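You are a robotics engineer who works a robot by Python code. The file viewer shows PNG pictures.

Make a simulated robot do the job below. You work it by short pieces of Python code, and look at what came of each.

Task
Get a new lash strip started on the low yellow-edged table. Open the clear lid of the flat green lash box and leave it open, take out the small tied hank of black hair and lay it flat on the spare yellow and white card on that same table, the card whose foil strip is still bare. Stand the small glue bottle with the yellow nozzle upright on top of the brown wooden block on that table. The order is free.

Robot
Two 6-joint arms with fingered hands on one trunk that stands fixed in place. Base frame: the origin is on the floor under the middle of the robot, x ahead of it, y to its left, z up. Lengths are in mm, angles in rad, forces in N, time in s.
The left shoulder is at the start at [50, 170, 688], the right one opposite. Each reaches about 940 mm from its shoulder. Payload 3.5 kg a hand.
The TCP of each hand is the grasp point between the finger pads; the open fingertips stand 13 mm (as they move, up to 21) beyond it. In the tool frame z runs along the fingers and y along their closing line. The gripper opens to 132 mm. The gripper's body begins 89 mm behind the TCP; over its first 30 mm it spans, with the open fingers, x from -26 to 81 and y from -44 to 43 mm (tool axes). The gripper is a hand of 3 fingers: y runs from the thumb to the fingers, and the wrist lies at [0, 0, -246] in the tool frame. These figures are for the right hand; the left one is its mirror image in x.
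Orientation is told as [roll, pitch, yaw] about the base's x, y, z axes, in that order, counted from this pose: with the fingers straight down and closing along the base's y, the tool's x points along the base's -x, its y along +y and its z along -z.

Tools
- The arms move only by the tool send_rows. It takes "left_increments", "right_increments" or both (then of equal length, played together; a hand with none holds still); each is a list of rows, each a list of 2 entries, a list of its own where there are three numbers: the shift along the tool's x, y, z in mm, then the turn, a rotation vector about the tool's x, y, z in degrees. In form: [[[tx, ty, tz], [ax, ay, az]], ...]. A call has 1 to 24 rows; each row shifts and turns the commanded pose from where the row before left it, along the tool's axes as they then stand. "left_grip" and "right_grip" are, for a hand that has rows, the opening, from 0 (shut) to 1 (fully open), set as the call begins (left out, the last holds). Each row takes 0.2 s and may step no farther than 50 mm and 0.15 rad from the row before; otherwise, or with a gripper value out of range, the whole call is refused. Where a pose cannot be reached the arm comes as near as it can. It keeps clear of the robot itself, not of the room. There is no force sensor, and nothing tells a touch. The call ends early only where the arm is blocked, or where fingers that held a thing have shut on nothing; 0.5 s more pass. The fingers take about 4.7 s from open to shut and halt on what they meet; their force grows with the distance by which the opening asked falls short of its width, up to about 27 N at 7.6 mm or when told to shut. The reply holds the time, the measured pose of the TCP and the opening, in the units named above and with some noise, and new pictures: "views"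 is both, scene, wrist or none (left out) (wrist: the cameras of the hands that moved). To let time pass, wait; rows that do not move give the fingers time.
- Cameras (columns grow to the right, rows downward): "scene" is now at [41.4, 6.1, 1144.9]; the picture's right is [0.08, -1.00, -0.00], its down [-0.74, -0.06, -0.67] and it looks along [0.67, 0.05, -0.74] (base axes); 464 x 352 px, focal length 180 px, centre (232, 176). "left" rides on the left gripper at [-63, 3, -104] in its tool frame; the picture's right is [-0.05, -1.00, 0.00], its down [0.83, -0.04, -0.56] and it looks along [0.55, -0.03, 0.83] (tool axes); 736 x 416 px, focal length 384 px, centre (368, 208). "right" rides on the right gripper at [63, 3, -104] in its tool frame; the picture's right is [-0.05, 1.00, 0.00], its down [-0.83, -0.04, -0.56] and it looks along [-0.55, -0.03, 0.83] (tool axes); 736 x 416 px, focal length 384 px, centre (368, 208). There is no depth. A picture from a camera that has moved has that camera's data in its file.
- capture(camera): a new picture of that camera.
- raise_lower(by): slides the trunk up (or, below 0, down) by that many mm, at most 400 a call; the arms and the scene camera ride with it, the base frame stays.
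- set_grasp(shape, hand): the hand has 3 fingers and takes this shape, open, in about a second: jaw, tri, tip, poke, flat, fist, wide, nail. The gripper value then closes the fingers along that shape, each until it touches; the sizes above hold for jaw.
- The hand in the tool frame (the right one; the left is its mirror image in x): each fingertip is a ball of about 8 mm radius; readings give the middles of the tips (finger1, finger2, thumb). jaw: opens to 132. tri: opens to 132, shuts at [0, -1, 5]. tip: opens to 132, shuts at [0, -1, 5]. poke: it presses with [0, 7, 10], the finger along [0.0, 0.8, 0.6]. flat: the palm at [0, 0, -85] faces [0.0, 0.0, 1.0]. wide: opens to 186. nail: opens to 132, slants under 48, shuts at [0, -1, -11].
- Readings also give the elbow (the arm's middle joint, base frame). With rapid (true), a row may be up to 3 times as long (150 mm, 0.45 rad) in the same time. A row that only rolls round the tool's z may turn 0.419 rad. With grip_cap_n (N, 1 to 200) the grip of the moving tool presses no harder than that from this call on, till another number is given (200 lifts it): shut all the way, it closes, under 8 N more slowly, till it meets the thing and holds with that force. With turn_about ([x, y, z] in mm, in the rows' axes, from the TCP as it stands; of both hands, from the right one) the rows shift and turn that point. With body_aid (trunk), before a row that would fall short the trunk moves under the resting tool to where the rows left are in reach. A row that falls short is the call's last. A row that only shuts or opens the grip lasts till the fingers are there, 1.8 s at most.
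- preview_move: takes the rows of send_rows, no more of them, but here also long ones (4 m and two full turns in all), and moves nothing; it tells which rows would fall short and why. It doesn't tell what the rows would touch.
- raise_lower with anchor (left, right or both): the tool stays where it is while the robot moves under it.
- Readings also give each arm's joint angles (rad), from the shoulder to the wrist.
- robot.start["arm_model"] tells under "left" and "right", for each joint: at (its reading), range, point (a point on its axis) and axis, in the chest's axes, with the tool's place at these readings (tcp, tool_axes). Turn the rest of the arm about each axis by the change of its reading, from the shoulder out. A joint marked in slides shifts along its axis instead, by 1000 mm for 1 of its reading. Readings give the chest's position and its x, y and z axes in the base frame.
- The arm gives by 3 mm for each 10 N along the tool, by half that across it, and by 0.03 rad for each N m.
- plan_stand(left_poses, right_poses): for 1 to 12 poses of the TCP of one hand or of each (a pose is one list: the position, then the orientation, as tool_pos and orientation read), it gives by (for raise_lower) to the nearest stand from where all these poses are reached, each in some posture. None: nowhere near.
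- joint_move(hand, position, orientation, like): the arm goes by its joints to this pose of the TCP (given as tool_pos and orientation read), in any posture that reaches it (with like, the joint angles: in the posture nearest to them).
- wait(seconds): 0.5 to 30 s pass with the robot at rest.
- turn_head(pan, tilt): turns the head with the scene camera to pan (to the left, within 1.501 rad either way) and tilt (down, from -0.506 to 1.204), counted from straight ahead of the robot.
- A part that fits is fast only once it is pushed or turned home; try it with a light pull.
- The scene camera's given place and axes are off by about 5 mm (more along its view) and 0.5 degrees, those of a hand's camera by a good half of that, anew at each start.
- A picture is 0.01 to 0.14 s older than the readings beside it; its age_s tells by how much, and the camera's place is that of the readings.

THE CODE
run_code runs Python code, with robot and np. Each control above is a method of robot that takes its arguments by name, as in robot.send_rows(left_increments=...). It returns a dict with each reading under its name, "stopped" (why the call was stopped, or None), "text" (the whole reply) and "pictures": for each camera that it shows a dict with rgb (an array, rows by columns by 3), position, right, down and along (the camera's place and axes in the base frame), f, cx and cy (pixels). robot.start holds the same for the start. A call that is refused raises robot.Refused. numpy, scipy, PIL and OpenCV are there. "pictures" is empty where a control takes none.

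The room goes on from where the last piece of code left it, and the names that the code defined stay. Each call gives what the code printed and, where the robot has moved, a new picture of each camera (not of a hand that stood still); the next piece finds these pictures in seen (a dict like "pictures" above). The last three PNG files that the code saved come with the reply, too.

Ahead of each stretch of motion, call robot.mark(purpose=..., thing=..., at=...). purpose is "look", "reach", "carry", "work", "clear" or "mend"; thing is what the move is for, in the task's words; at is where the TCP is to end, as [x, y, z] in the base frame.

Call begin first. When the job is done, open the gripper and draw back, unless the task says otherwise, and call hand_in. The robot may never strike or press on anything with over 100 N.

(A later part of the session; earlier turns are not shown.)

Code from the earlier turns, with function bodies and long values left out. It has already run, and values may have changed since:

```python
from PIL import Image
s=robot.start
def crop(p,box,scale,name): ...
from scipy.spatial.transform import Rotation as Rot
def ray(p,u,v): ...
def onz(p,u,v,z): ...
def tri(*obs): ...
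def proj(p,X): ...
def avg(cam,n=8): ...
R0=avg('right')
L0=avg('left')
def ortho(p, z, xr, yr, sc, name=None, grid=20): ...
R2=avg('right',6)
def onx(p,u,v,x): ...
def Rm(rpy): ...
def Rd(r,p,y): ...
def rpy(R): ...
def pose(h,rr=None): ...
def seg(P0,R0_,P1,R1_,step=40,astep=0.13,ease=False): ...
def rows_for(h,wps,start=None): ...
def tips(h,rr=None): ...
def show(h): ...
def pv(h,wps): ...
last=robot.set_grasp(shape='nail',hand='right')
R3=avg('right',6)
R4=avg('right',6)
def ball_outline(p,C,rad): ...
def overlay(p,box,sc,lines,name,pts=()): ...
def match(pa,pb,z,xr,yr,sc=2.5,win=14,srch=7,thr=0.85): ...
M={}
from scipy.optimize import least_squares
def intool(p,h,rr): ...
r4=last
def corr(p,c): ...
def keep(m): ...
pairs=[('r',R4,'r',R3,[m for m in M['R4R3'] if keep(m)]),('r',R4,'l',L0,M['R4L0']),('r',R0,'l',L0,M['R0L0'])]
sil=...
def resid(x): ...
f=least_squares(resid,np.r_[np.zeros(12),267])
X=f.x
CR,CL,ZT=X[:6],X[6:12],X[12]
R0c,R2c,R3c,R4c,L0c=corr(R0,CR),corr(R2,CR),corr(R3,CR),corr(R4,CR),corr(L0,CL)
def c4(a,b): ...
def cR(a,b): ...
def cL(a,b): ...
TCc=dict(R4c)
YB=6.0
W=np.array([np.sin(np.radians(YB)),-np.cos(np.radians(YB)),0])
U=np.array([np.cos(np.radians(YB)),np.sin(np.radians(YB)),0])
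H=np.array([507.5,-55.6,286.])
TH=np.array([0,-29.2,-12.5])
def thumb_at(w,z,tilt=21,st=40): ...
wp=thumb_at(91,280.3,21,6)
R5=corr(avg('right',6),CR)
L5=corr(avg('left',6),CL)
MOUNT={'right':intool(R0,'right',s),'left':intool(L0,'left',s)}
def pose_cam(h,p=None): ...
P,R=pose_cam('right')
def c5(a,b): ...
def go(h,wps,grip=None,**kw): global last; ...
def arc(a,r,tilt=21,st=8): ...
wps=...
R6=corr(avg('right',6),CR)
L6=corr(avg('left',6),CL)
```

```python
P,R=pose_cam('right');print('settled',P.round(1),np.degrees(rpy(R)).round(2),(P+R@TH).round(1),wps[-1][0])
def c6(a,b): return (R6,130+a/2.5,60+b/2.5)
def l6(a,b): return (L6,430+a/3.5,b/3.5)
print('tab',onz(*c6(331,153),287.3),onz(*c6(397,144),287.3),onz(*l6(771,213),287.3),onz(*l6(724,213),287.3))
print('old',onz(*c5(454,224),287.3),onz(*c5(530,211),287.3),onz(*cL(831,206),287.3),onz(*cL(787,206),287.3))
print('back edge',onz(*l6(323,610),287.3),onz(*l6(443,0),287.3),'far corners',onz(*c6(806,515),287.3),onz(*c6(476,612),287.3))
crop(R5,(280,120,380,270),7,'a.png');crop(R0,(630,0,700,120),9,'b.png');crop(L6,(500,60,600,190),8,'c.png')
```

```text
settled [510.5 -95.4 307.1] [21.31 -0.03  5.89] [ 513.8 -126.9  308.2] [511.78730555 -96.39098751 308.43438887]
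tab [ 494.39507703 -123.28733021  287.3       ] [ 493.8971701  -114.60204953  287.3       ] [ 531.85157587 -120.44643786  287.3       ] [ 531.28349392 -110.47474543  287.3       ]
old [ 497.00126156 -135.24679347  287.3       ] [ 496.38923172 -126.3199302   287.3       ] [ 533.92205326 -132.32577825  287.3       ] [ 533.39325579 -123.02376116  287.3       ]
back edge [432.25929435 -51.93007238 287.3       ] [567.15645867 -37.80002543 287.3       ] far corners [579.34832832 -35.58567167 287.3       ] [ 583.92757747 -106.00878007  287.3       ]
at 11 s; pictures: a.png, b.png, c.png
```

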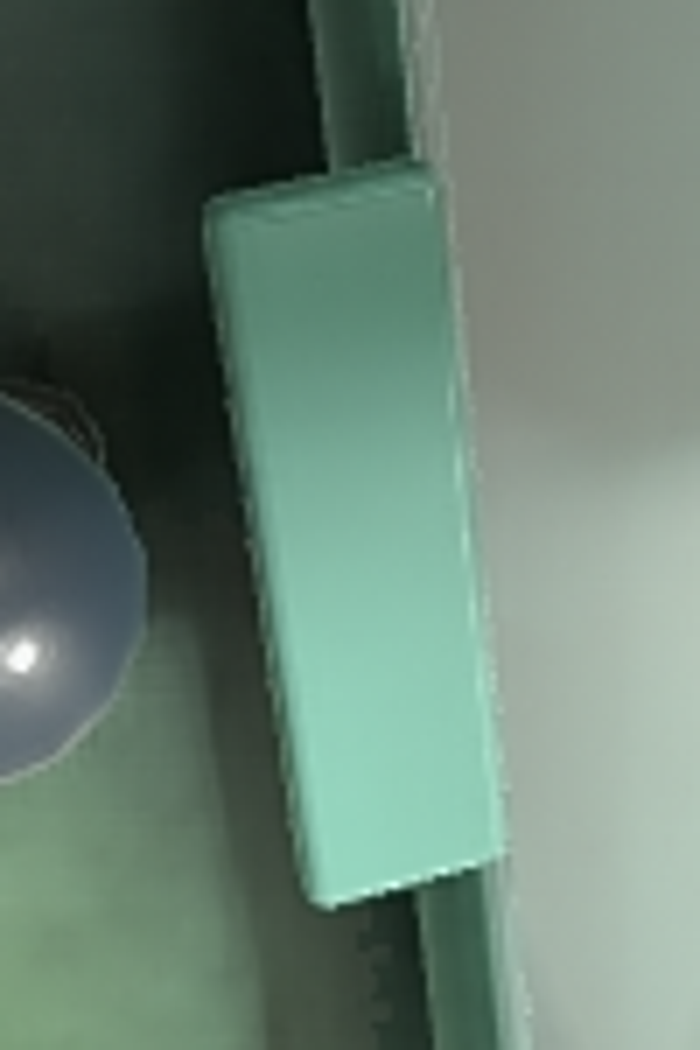

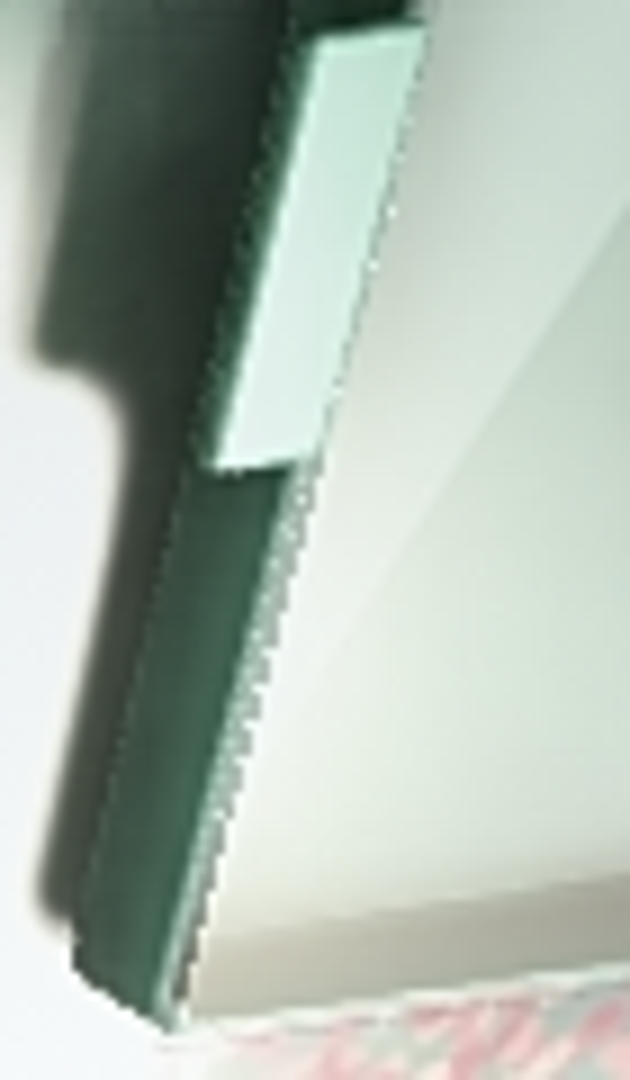

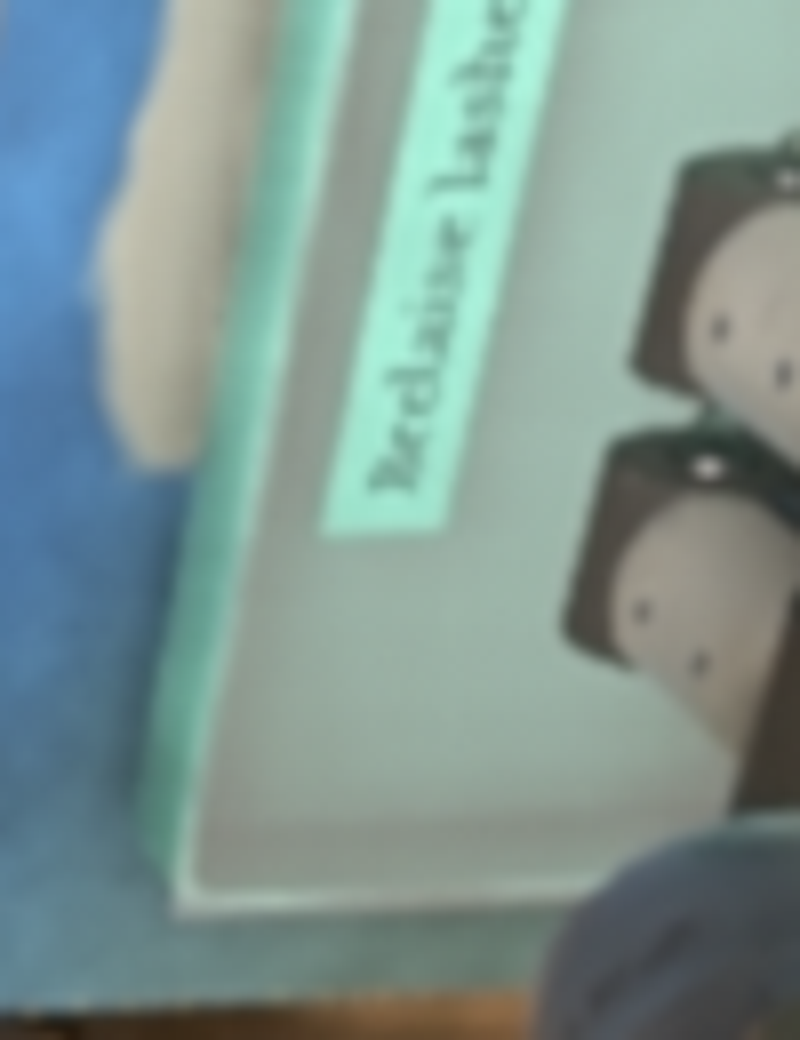

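```python
H=np.array([505.3,-43.5,286.])
FT=np.array([0,28.3,-11.0]);FL=Rot.from_euler('z',180,degrees=True).as_matrix()
def fin_at(w,z,tilt=26,st=40):
    R=Rd(tilt,0,YB)@FL;T=H+W*w;T[2]=z
    return (T-R@FT,R,st)
P,R=pose_cam('right')
e=fin_at(95,308,26)
mid=((P+e[0])/2+[0,0,5],Rd(23.5,0,YB)@Rot.from_euler('z',90,degrees=True).as_matrix())
seg.__defaults__=(40,0.145,False)
rows=rows_for('right',[mid,e],(P,R));print(len(rows),robot.preview_move(right_increments=rows)['text'])
robot.mark(purpose="mend",thing="clear lid of the lash box",at=fin_at(91,278.5)[0].round(0).tolist())
go('right',[mid,e])
R7=corr(avg('right',6),CR);L7=corr(avg('left',6),CL)
P,R=pose_cam('right');print('settled',P.round(1),np.degrees(rpy(R)).round(2),(P+R@FT).round(1))
def rect(w0,w1,u0,u1,z): 
    return [np.r_[(H+W*w+U*u)[:2],z] for w,u in [(w0,u0),(w0,u1),(w1,u1),(w1,u0),(w0,u0)]]
overlay(R7,(0,0,736,416),1.7,[[proj(R7,q) for q in rect(70,79,-18,18,287.3)],[proj(R7,q) for q in rect(0,70,-75,75,287.3)]],'a.png')
crop(L7,(430,0,736,220),3.5,'b.png')
```

```text
22 every row is in reach
right fingertips at the last pose, as now bent (base frame): [[528.0, -136.0, 309.0], [504.0, -138.0, 309.0], [511.0, -86.0, 334.0]]
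t 16.2 stopped None right [512.7, -107.9, 310.4] [-2.630e+01  1.000e-01 -1.737e+02] w 40.3
 tips tool [[12.5, 28.3, -11.0], [-12.1, 28.2, -10.9], [0.7, -28.9, -10.4]]  base [[528.4, -136.6, 307.7], [504.0, -139.2, 307.7], [511.0, -86.7, 332.5]]  q [0.096, 1.255, 0.0, 0.082, 0.457, -1.375, 1.248] chest [0.4, -0.2, 687.1]
settled [ 515.3 -106.2  309.5] [-2.6470e+01 -6.0000e-02 -1.7377e+02] [ 518.6 -136.3  306.7]
at 16 s; pictures: scene, right, a.png, b.png
```

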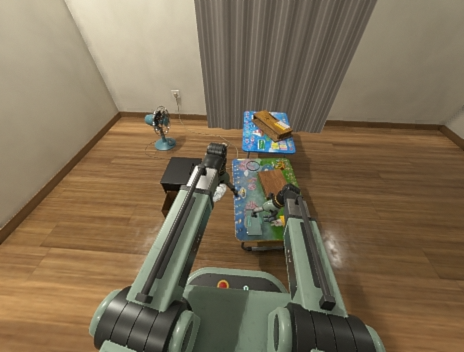

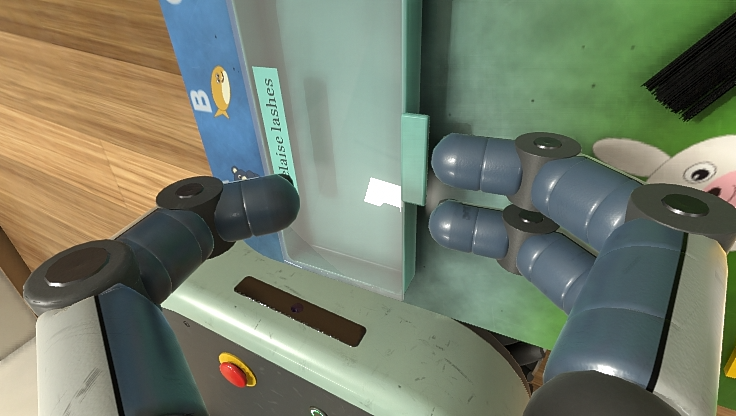

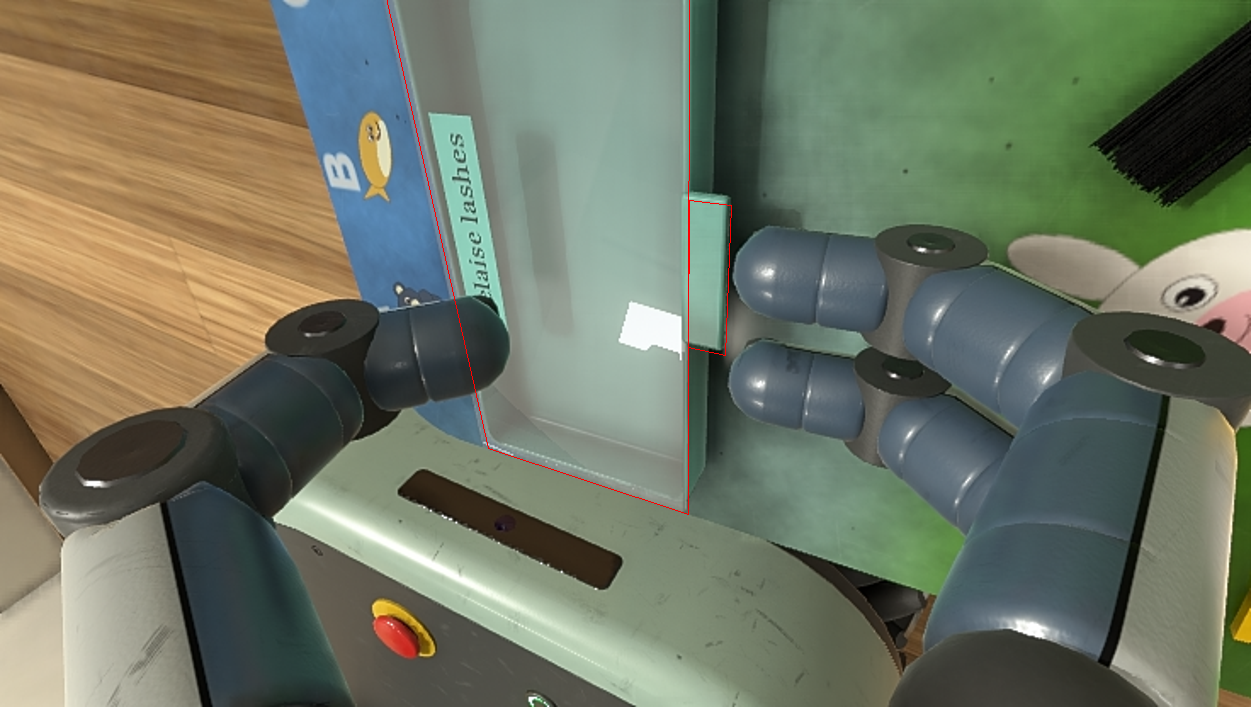

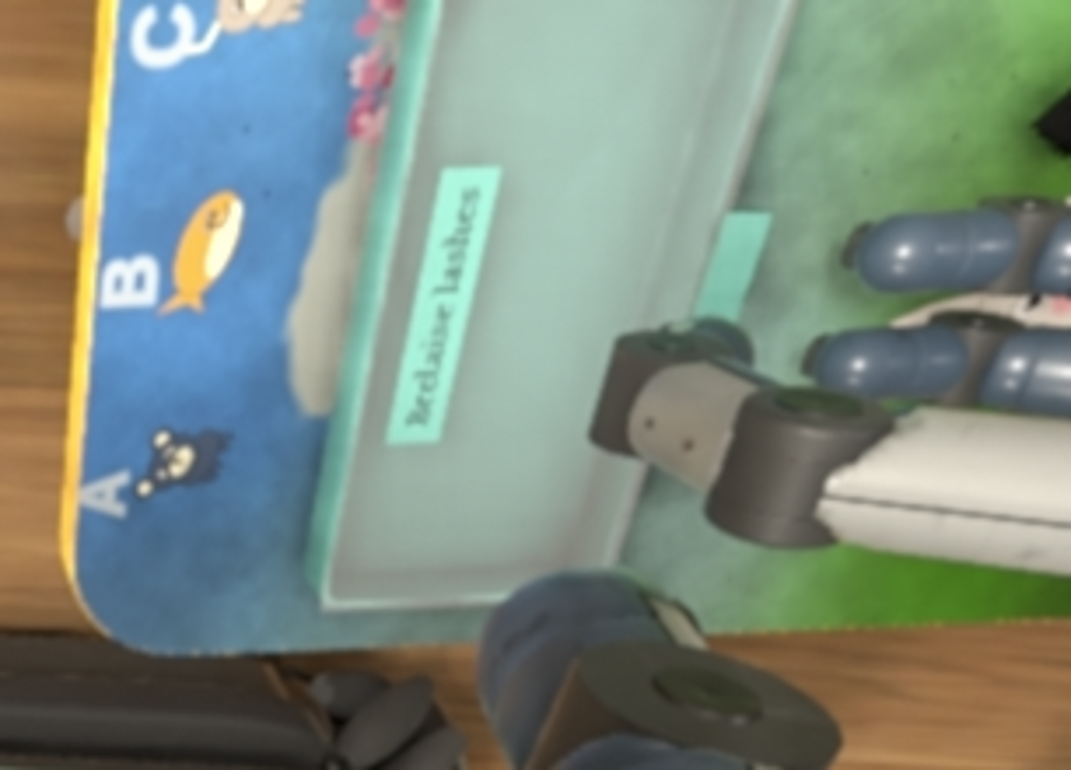

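```python
r7=last
R7raw=avg('right',6)
A=[];b=[]
for p,rr in [(R0,s),(R4,r4),(R7raw,r7)]:
    P,R=pose('right',rr);_,Rc=pose_cam('right',p);print(np.degrees(Rot.from_matrix(Rc@R.T).as_rotvec()).round(2))
    A.append(np.c_[np.eye(3),Rc]);b.append(p['position']-P-Rc@[63,3,-104])
A=np.vstack(A+[np.c_[np.zeros((3,3)),np.eye(3)*0.7]]);b=np.concatenate(b+[np.zeros(3)])
x=np.linalg.lstsq(A,b,rcond=None)[0];print(x.round(2),(A@x-b).round(2))
DB={'right':x[:3]};MT={'right':x[3:]+[63,3,-104]}
MT['left']=MT['right']*[-1,1,1];P,R=pose('left',s);DB['left']=L0['position']-P-R@MT['left'];print(DB)
def uncorr(p,c):
    B2=np.array([p['right'],p['down'],p['along']]).T;B=B2@Rot.from_rotvec(-np.radians(c[3:6])).as_matrix()
    q=dict(p);q['position']=p['position']-B@c[:3];q['right'],q['down'],q['along']=B.T;return q
R5raw,R6raw=uncorr(R5,CR),uncorr(R6,CR)
def keep(m): 
    x,y=m[0][:2]
    return not(y<-216 and x<585) and not(-150<y<-28 and 420<x<597) and not(535<x<600 and y<-165) and y<(x-430)*0.09+10 and np.linalg.norm(m[1]-m[0])<3.5
pairs=[]
for ha,a,hb,b_ in [('r',R4,'r',R3),('r',R4,'l',L0),('r',R7raw,'l',L0),('r',R7raw,'r',R4),('r',R7raw,'r',R6raw),('r',R5raw,'r',R4),('r',R5raw,'r',R3),('r',R7raw,'r',R5raw),('r',R6raw,'r',R2),('r',R7raw,'r',R2)]:
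    C={'r':CR,'l':CL}
    ms=[m for m in match(corr(a,C[ha]),corr(b_,C[hb]),268.6,(420,860),(-330,60),sc=3,thr=0.9) if keep(m)]
    pairs.append((ha,a,hb,b_,ms));print(len(ms),np.mean([m[1]-m[0] for m in ms],0).round(1) if ms else '')
def fix(p,h,c,k=1):
    q=dict(p);q['position']=p['position']-k*DB[h];return corr(q,c)
def resid(x,k):
    C={'r':x[:6],'l':x[6:12]};z=x[12];out=[];N={'r':'right','l':'left'}
    for ha,a,hb,b,ms in pairs:
        A=fix(a,N[ha],C[ha],k);B=fix(b,N[hb],C[hb],k)
        for m in ms: out+=list((onz(A,*m[2],z)-onz(B,*m[3],z))[:2]/1.0)
    for h,p,c,rad,pts in sil:
        A=fix(p,N[h],C[h],1)
        for q in pts:
            o,d=ray(A,*q);out.append((np.linalg.norm(np.cross(c-o,d))-rad)/0.7)
    sg=np.array([2.5,2.5,5,.3,.3,.3]*2)
    return np.r_[out,x[:12]/sg]
np.set_printoptions(suppress=True)
FIT={}
for k in (0,1):
    f=least_squares(resid,X,args=(k,),loss='soft_l1');FIT[k]=f.x;print(k,f.cost,f.x.round(2))
```

```text
[ 0.  0. -0.]
[-0.16 -0.2  -0.09]
[ 0.15  0.19 -0.05]
[ 1.49  0.64 -1.13 -0.34 -0.07 -0.45] [ 0.13 -0.42 -0.75 -0.24  0.56  0.15  0.12 -0.14  0.6  -0.24 -0.05 -0.32]
{'right': array([ 1.49070519,  0.64071361, -1.13378242]), 'left': array([-0.85932116, -0.28387894, -0.75631476])}
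20 [0.1 0.2 0. ]
8 [-0.   0.5  0. ]
6 [ 0.1 -3.1  0. ]
0 
4 [-0.9 -2.4  0. ]
35 [ 0.2 -0.4  0. ]
15 [ 0.2 -0.4  0. ]
1 [-0.5 -3.2  0. ]
21 [ 0.2 -0.6  0. ]
0 
0 24.16997076549939 [  2.22   2.87  -5.84  -0.03  -0.27  -0.03  -0.58   2.02   2.01   0.45
   0.13  -0.36 268.51]
1 23.127829445626436 [  2.23   2.79  -5.72  -0.02  -0.28  -0.01  -0.61   1.21   2.09  -0.04
   0.16  -0.25 269.36]
at 16 s; pictures: none, as the robot has not moved
```

```python
X=FIT[1];CC={'right':X[:6],'left':X[6:12]};ZT=X[12]
def shot(h,n=6): return fix(avg(h,n),h,CC[h])
def pose_cam(h,p=None):
    p=p or robot.capture(camera=h)['pictures'][h]
    B=np.array([p['right'],p['down'],p['along']]).T
    R=Rot.from_matrix(B@MOUNT[h][1]).as_matrix()
    if h=='right': R=R@Rot.from_rotvec(np.radians([-0.1,0.13,0])).as_matrix()
    return p['position']-DB[h]-R@MT[h],R
R7=fix(R7raw,'right',CC['right']);R6=fix(R6raw,'right',CC['right']);L7=shot('left')
def c7(a,b): return (R7,a/1.7,b/1.7)
def l7(a,b): return (L7,430+a/3.5,b/3.5)
t1=tri(c7(729,200),l7(771,213));t2=tri(c7(724,351),c6(331,156));print(t1,t2)
P,R=pose_cam('right');print(P.round(1),np.degrees(rpy(R)).round(2))
tm=(t1[0]+t2[0])/2;print('hinge est',tm-79*W)
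H=np.r_[(tm-79*W)[:2],286.8]
wps=[fin_at(92,284,26,12),fin_at(89,278,26,4),fin_at(80.5,278,26,3)]
robot.mark(purpose="mend",thing="clear lid of the lash box",at=wps[-1][0].round(0).tolist())
go('right',wps)
def state(tag):
    Rr=shot('right');Ll=shot('left');P,R=pose_cam('right');F=P+R@FT
    print('settled',P.round(1),np.degrees(rpy(R)).round(2),'finger w,u,z',((F-H)@W).round(1),((F-H)@U).round(1),F[2].round(1))
    overlay(Rr,(130,0,640,350),2.3,[[proj(Rr,q) for q in rect(70,79,-18,18,288)]],'a.png')
    crop(Ll,(430,0,736,220),3.5,'b.png');return Rr,Ll
R8,L8=state(8)
```

```text
(array([ 530.3, -120.4,  287.3]), array([0.2, 0.2])) (array([ 494.3, -123.6,  287. ]), array([0.7, 0.7]))
[ 512.8 -107.8  309.6] [ -26.37    0.05 -173.83]
hinge est [504.0422514  -43.43277027 287.15      ]
t 18.0 stopped None right [509.0, -94.8, 281.0] [ -25.7    0.  -174.1] w 39.5
 tips tool [[12.5, 28.3, -11.0], [-12.1, 28.2, -10.9], [0.7, -28.9, -10.4]]  base [[524.6, -123.6, 278.7], [500.1, -126.0, 278.6], [507.5, -73.3, 302.9]]  q [0.063, 1.201, 0.0, 0.087, 0.456, -1.311, 1.257] chest [0.3, -0.2, 687.2]
settled [509.7 -93.7 283.3] [ -25.77   -0.09 -173.9 ] finger w,u,z 80.9 0.5 280.9
at 18 s; pictures: scene, right, a.png, b.png
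```

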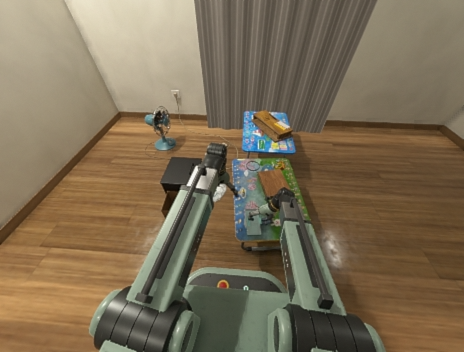

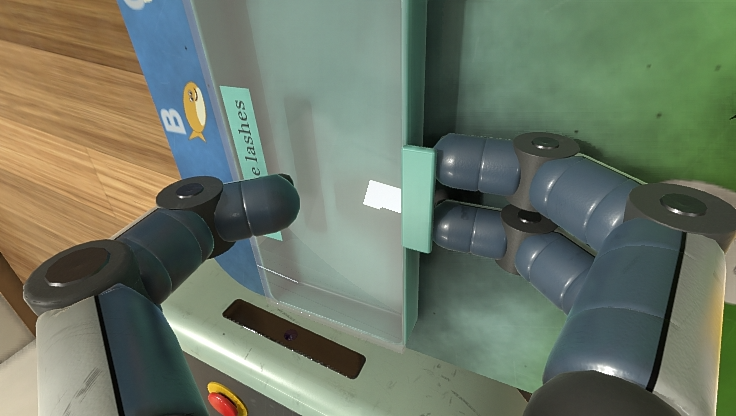

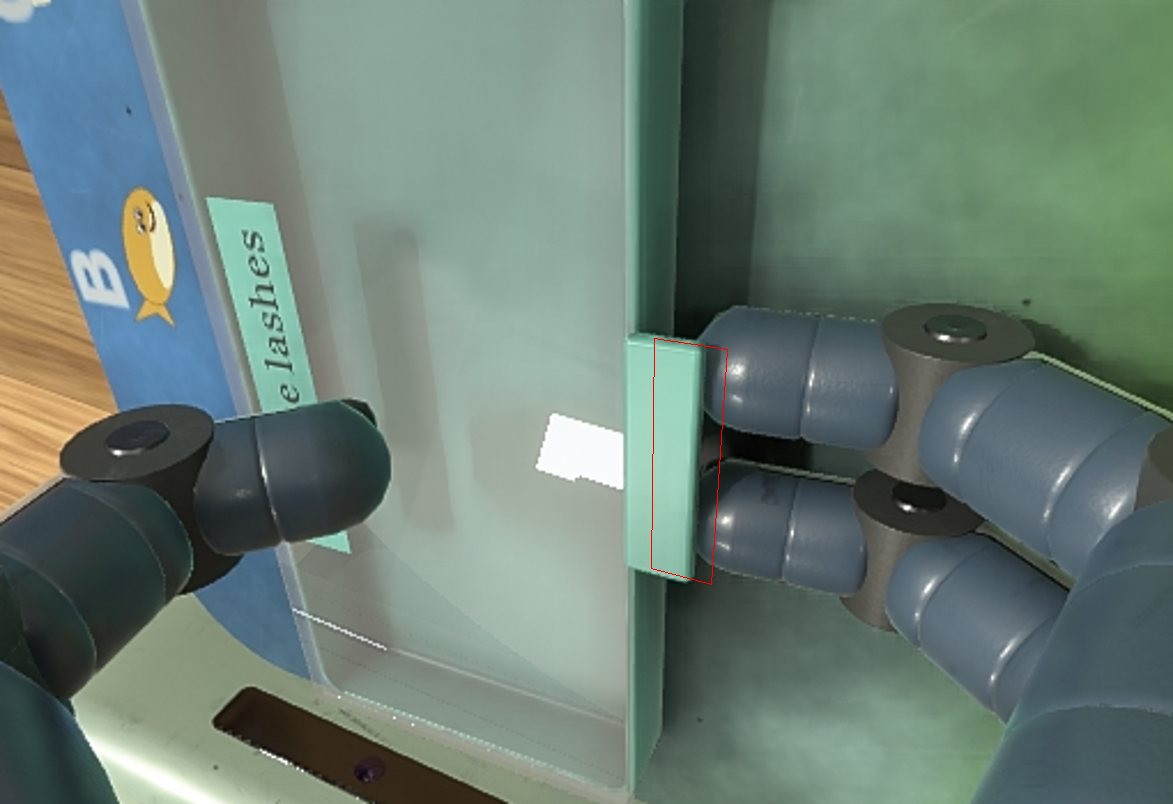

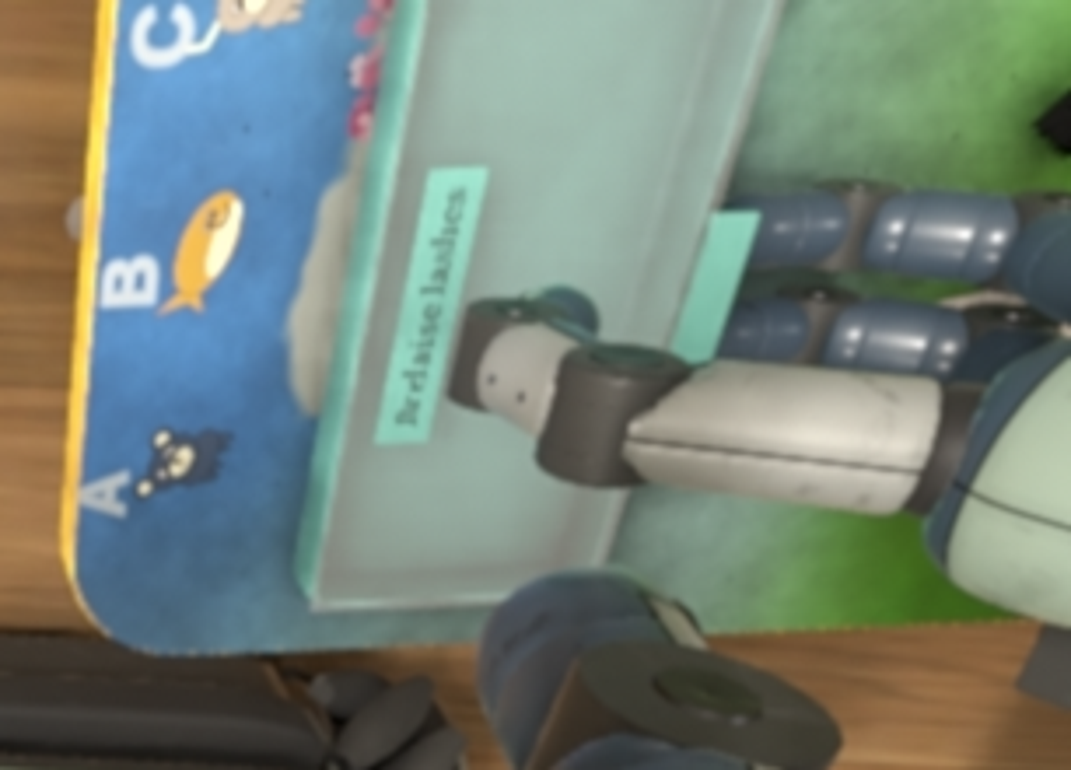

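```python
def c8(a,b): return (R8,130+a/2.3,b/2.3)
def l8(a,b): return (L8,430+a/3.5,b/3.5)
print('tab',tri(c8(700,345),l8(761,211)),tri(c8(629,338),l8(713,212)))
print('label',tri(c8(207,197),l8(431,169)),tri(c8(274,203),l8(487,166)))
print('f1 joint',tri(c8(955,328),l8(858,188)),'thumb joint',tri(c8(137,436),l8(515,313)))
for a,b_,n in [(R8,L8,'R8L8'),(R8,R7,'R8R7'),(R7,L7,'R7L7')]:
    for m in match(a,b_,269.3,(420,860),(-330,60),sc=3,thr=0.88):
        print(n,tri((a,*m[2]),(b_,*m[3])))
print('speck',tri(c8(1026,302),c7(906,171)),tri(c8(1026,302),(fix(R4,'right',CC['right']),130+375/2.3,372/2.3)))
crop(R8,(380,100,620,290),5,'a.png');crop(L8,(610,30,736,130),9,'b.png')
d=np.abs(R8['rgb']-R7['rgb']).clip(0,255);Image.fromarray(np.hstack([R7['rgb'][110:300,400:736],R8['rgb'][110:300,400:736]]).astype(np.uint8)).resize((1344,380)).save('c.png')
```

```text
tab (array([ 530.7, -117. ,  288.9]), array([0.4, 0.4])) (array([ 529.3, -107.8,  288. ]), array([0.8, 0.8]))
label (array([535. , -44.2, 289.8]), array([0.5, 0.5])) (array([536.2, -55.8, 289.3]), array([0.4, 0.4]))
f1 joint (array([ 534.8, -143.1,  278.4]), array([0.2, 0.2])) thumb joint (array([515.1, -55.6, 319.4]), array([0., 0.]))
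R8L8 (array([522.2, -11.8, 271.1]), array([0.5, 0.5]))
R8L8 (array([502. ,   5.9, 271.3]), array([0.5, 0.5]))
R8L8 (array([517.2,  -8.2, 271.1]), array([0.5, 0.5]))
R8L8 (array([506.4,  -9.6, 271.2]), array([0.4, 0.4]))
R8L8 (array([501.9,  -3.5, 271.2]), array([0.5, 0.5]))
R8L8 (array([508.8,   4.4, 271.2]), array([0.5, 0.5]))
R8L8 (array([ 544.9, -165.8,  270.3]), array([0.6, 0.6]))
R8R7 (array([ 528.8, -109.7,  284.1]), array([1.5, 1.5]))
R8R7 (array([528.9, -28.5, 285.3]), array([0.2, 0.2]))
R8R7 (array([509.8, -10.3, 283.4]), array([0.2, 0.2]))
R8R7 (array([523.8, -23.9, 284.1]), array([0.3, 0.3]))
R8R7 (array([514.2, -25. , 284. ]), array([0.3, 0.3]))
R8R7 (array([506.6,  -3. , 283. ]), array([0.3, 0.3]))
R8R7 (array([512.6,  -5.7, 283.6]), array([0.2, 0.2]))
R8R7 (array([546.7, -80. , 315.7]), array([0.9, 0.9]))
R8R7 (array([509.9, -19. , 283.6]), array([0.3, 0.3]))
R8R7 (array([516.3, -12.5, 284. ]), array([0.2, 0.2]))
R8R7 (array([530.5, -10.5, 292.2]), array([2.9, 2.9]))
R8R7 (array([539.2, -19.1, 299.5]), array([3.2, 3.2]))
R8R7 (array([500.4,  -0.1, 282.9]), array([0.3, 0.3]))
R8R7 (array([523.8,  -0.5, 285.2]), array([0., 0.]))
R7L7 (array([522.1, -12.3, 269.6]), array([0.3, 0.3]))
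R7L7 (array([502.1,   5.5, 269.7]), array([0.2, 0.2]))
R7L7 (array([506.3, -10. , 269.6]), array([0.1, 0.1]))
R7L7 (array([508.2,   8.9, 269.9]), array([0.2, 0.2]))
R7L7 (array([501.7,  -4.1, 269.6]), array([0.2, 0.2]))
speck (array([ 536.2, -150. ,  269.7]), array([0.3, 0.3])) (array([ 536.2, -150. ,  270.3]), array([0.1, 0.1]))
at 18 s; pictures: a.png, b.png, c.png
```

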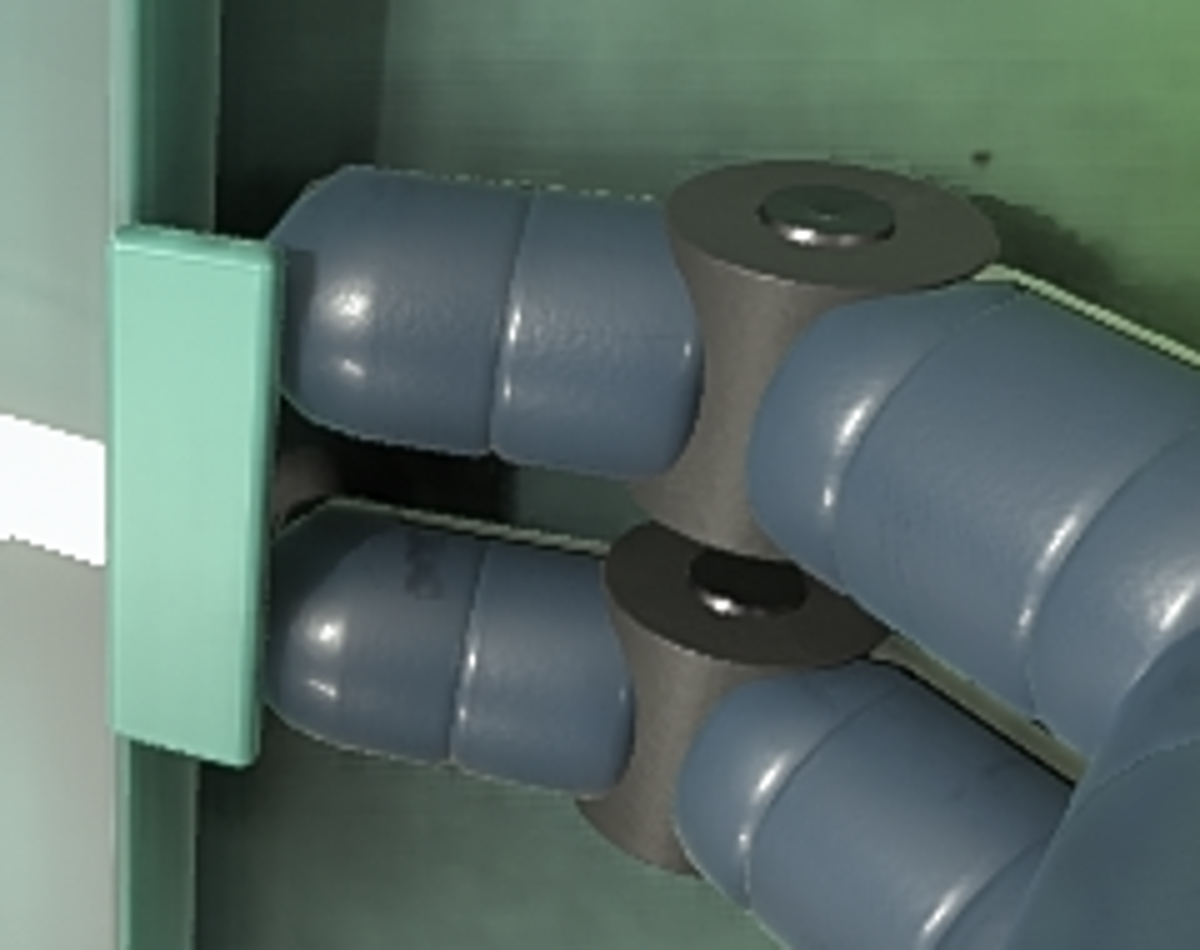

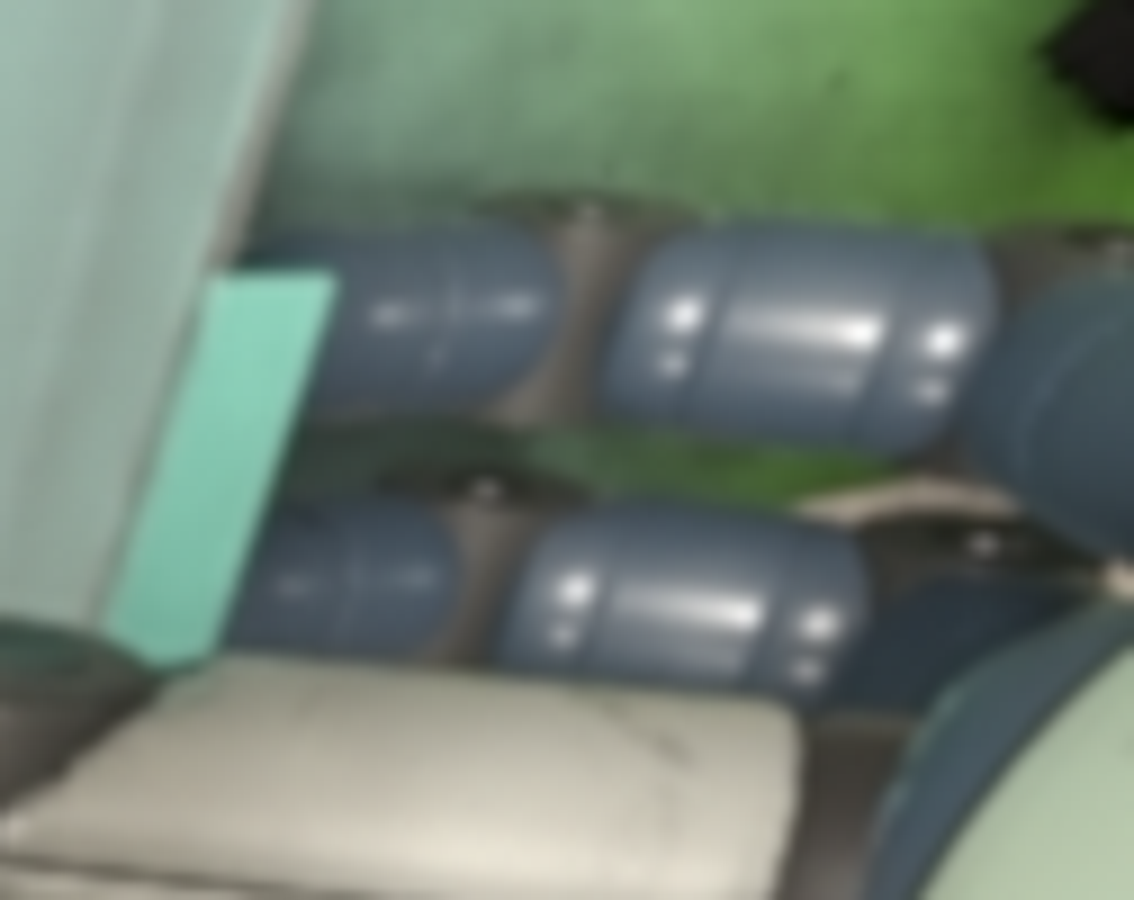

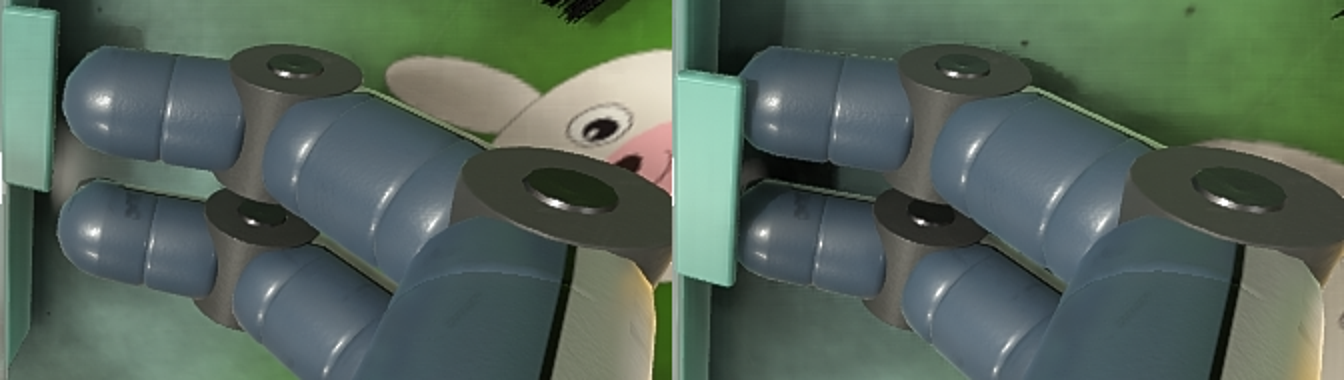

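```python
H=H-3*W
def hook(a,el,tilt,st=8,extra=0):
    a=np.radians(a);el=np.radians(el)
    return fin_at(79*np.cos(a)+8*np.cos(el)-extra,286+79*np.sin(a)-8*np.sin(el),tilt,st)
wps=[hook(5,59,29,4),hook(12,66,35,5)]
robot.mark(purpose="work",thing="clear lid of the lash box",at=wps[-1][0].round(0).tolist())
go('right',wps)
R9,L9=state(9)
```

```text
t 19.7 stopped None right [509.7, -90.0, 299.3] [ -34.8    0.2 -174.2] w 39.3
 tips tool [[12.1, 26.9, -10.4], [-12.4, 27.2, -10.4], [0.7, -28.9, -10.4]]  base [[524.6, -116.6, 292.5], [500.3, -119.4, 292.2], [508.5, -72.3, 324.3]]  q [0.127, 1.201, 0.0, 0.093, 0.6, -1.393, 1.173] chest [0.4, -0.2, 687.1]
settled [508.7 -92.2 300. ] [ -34.86    0.21 -174.2 ] finger w,u,z 81.5 -0.5 292.8
at 20 s; pictures: scene, right, a.png, b.png
```

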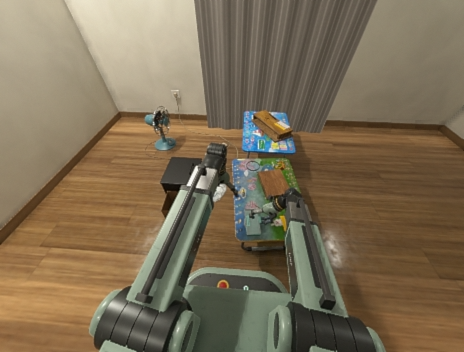

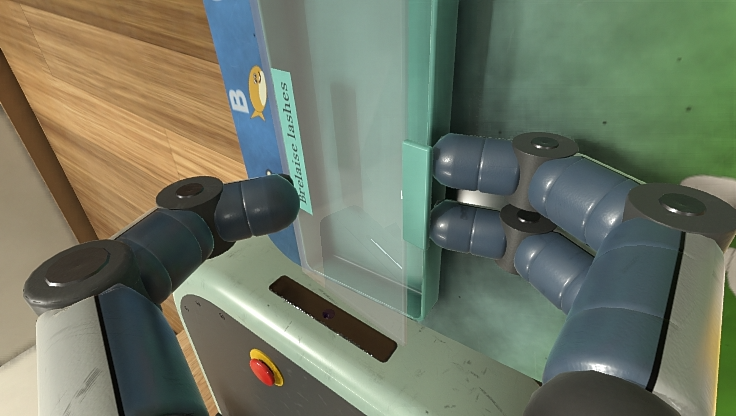

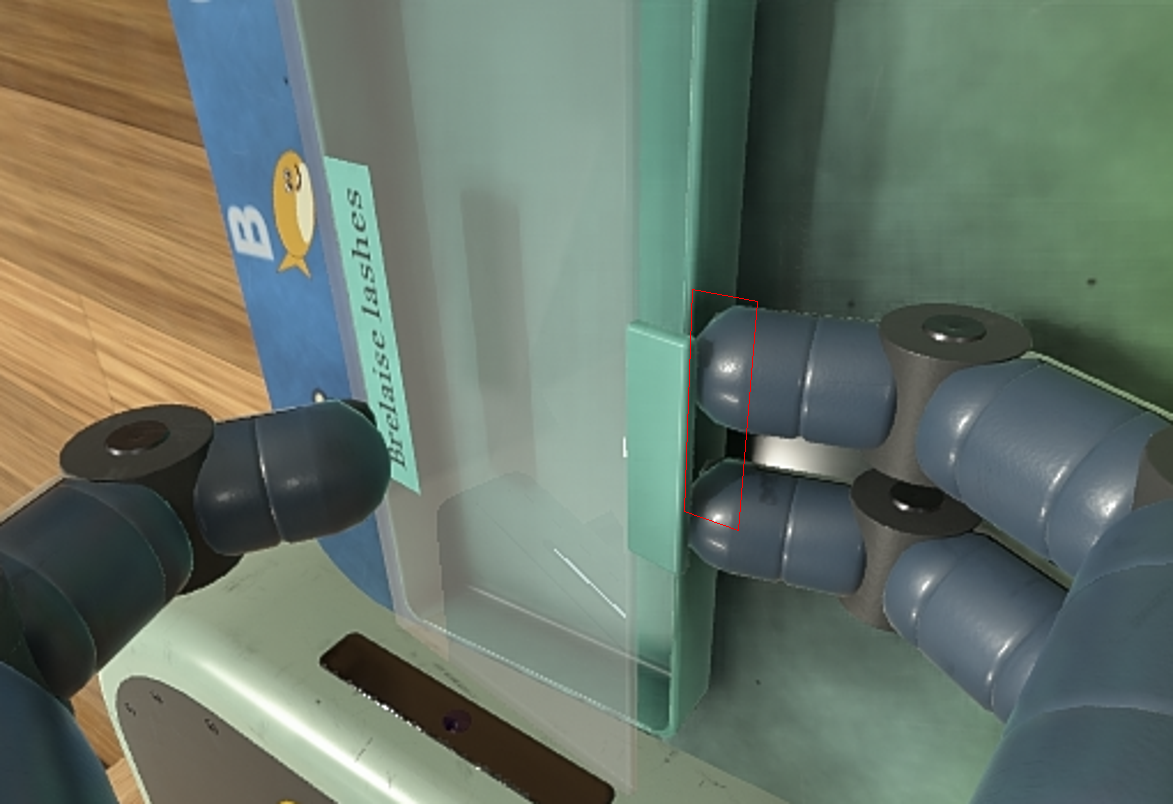

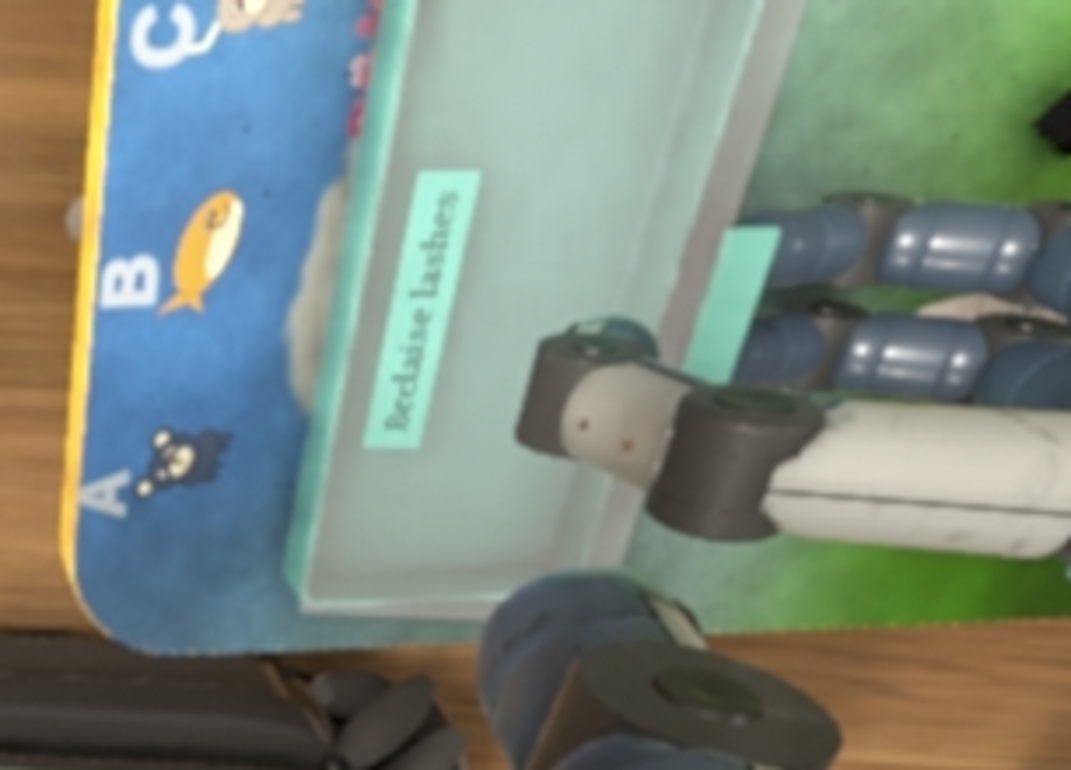

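```python
def cc(p,a,b): return (p,130+a/2.3,b/2.3)
def ll(p,a,b): return (p,430+a/3.5,b/3.5)
t=tri(cc(R9,686,338),ll(L9,781,227))[0];print('tab',t,(t-H)@W)
for Lx,a,b in [(L7,(323,610),(443,0)),(L8,(310,610),(427,0)),(L9,(301,611),(414,0))]:
    p=onz(*ll(Lx,*a),288);q=onz(*ll(Lx,*b),288);print(p,q,(p-H)@W,(q-H)@W)
```

```text
tab [ 530.  -114.   301.2] 75.89397863689126
[430.96876107 -51.74127637 288.        ] [565.89311933 -37.18823633 288.        ] 3.6247315860121874 3.2548504507898985
[430.72354326 -48.38320504 288.        ] [565.66553904 -33.97586339 288.        ] 0.2594238865404702 0.036286606065765156
[430.38342728 -46.29214231 288.        ] [565.58115005 -31.52635488 288.        ] -1.8557355904848962 -2.408624292634401
at 20 s; pictures: none, as the robot has not moved
```

```python
H=H-2.3*W;FT=np.array([0,27.3,-10.6])
def farc(a,r,tilt,st=12): return fin_at(r*np.cos(np.radians(a)),286+r*np.sin(np.radians(a)),tilt,st)
wps=[farc(10,81,36),farc(16,79.5,37),farc(23,77.5,37),farc(31,75,36),farc(39,73,34),farc(47,71,32),farc(55,70,30),farc(63,69,28),farc(71,69,26)]
robot.mark(purpose="work",thing="clear lid of the lash box",at=wps[-1][0].round(0).tolist())
go('right',wps)
R10,L10=state(10)
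```

```text
t 22.1 stopped None right [502.5, -29.7, 354.3] [ -26.3   -0.2 -174.2] w 39.3
 tips tool [[12.1, 26.9, -10.4], [-12.4, 27.2, -10.4], [0.7, -28.9, -10.4]]  base [[517.4, -57.0, 351.7], [493.1, -59.8, 351.6], [501.1, -8.4, 376.4]]  q [-0.068, 1.335, 0.0, 0.059, 0.468, -1.379, 1.438] chest [0.3, -0.1, 687.1]
settled [503.7 -29.2 354.5] [ -26.41   -0.25 -174.25] finger w,u,z 20.3 1.1 351.8
at 22 s; pictures: scene, right, a.png, b.png
```

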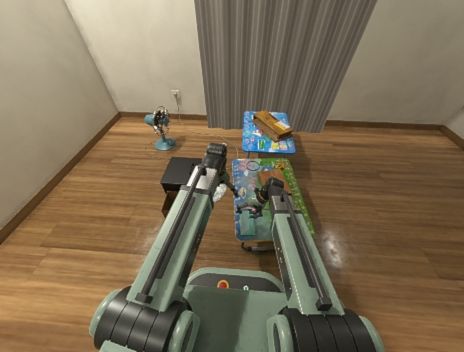

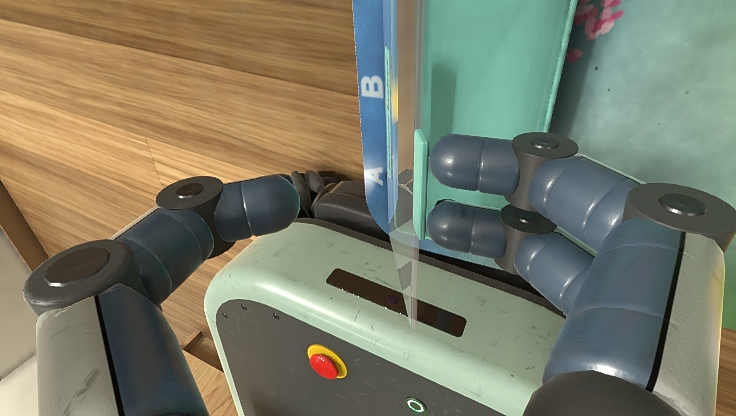

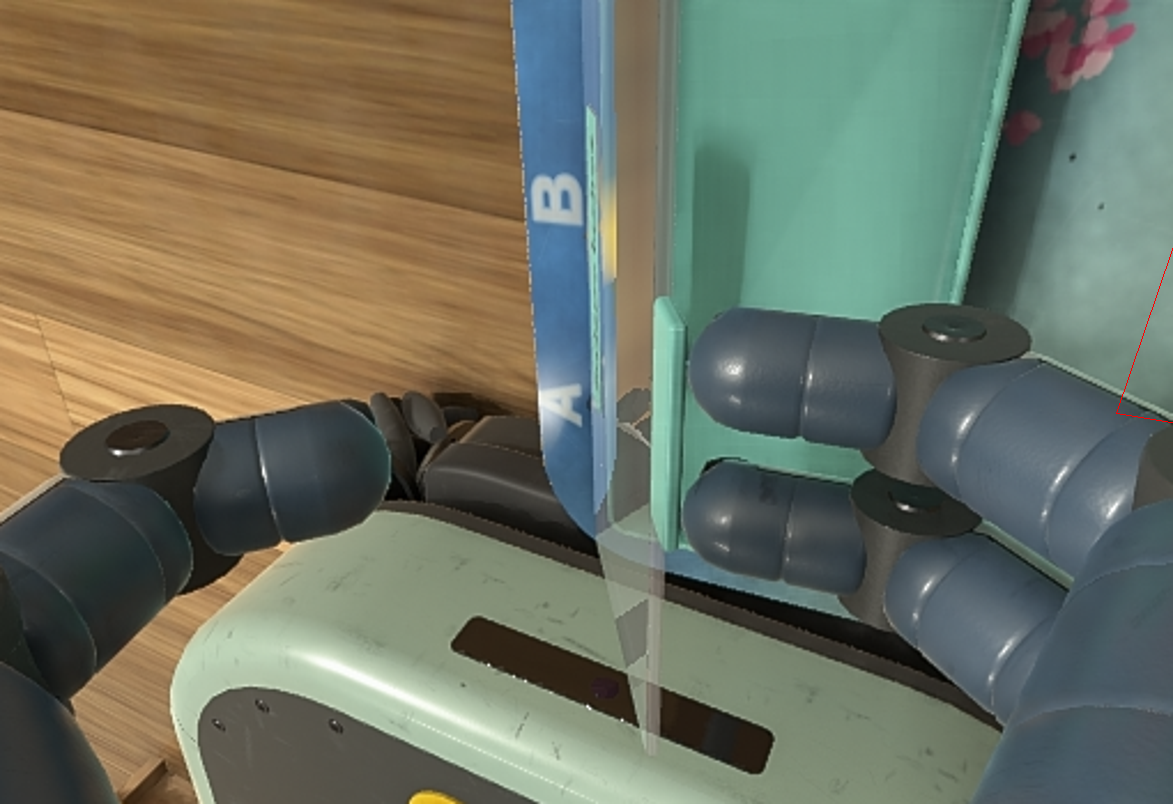

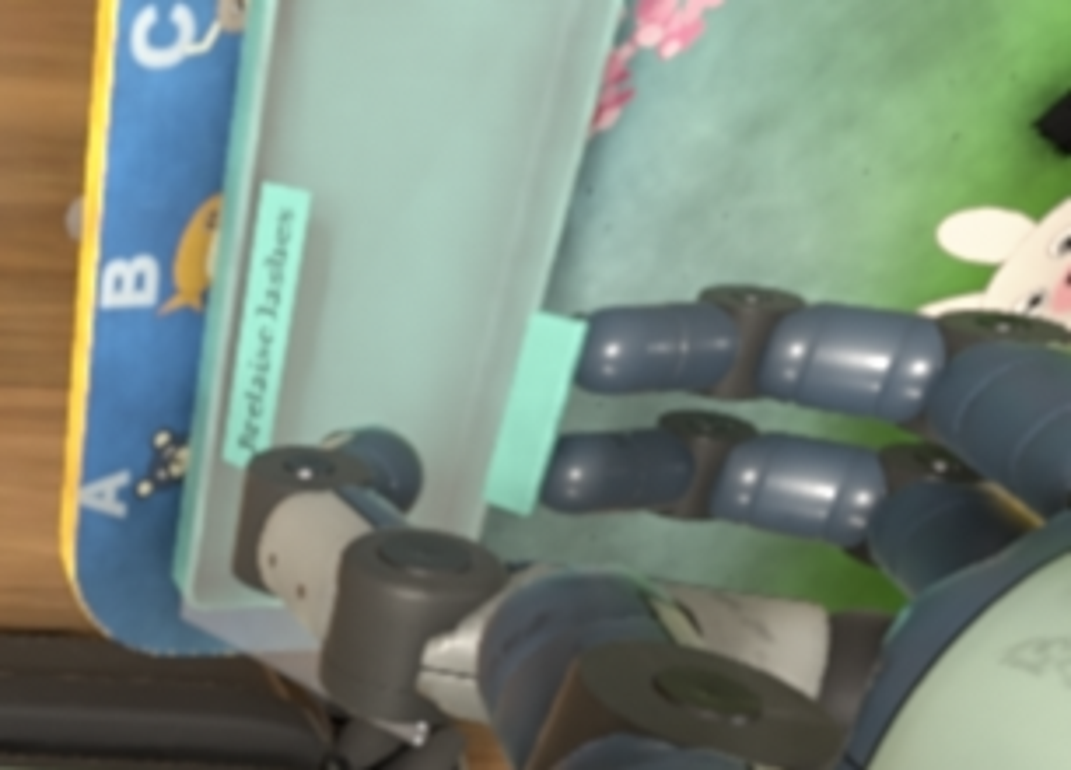

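```python
p=onz(*ll(L10,187,608),288);q=onz(*ll(L10,269,0),288);print(p,q,(p-H)@W,(q-H)@W,np.degrees(np.arctan2(*(q-p)[[1,0]])))
crop(R10,(370,110,520,270),7,'a.png');crop(L10,(460,30,640,210),6,'b.png')
# intersect left rays with planes along the box's long axis
def onu(p,u,v,uu):
    o,d=ray(p,u,v);X_=o+d*((H+U*uu-o)@U)/(d@U);return X_.round(1),((X_-H)@W).round(1)
print('tab outer',tri(cc(R10,672,330),ll(L10,587,322)),tri(cc(R10,666,549),ll(L10,529,516)))
print('tab inner',tri(cc(R10,655,299),ll(L10,538,311)),tri(cc(R10,652,517),ll(L10,485,497)))
print('label',tri(cc(R10,588,107),ll(L10,264,182)))
```

```text
[429.57270251 -17.35230983 288.        ] [563.94686232  -3.12024005 288.        ] -28.421776450649745 -28.529957035836194 6.045870545793325
tab outer (array([523.8, -48. , 356.2]), array([0.4, 0.4])) (array([488.3, -51.3, 355.5]), array([0.3, 0.3]))
tab inner (array([523.5, -43. , 348.9]), array([0.1, 0.1])) (array([488.1, -46.3, 348.4]), array([0.3, 0.3]))
label (array([531.6,  -8.4, 294.9]), array([0.3, 0.3]))
at 22 s; pictures: a.png, b.png
```

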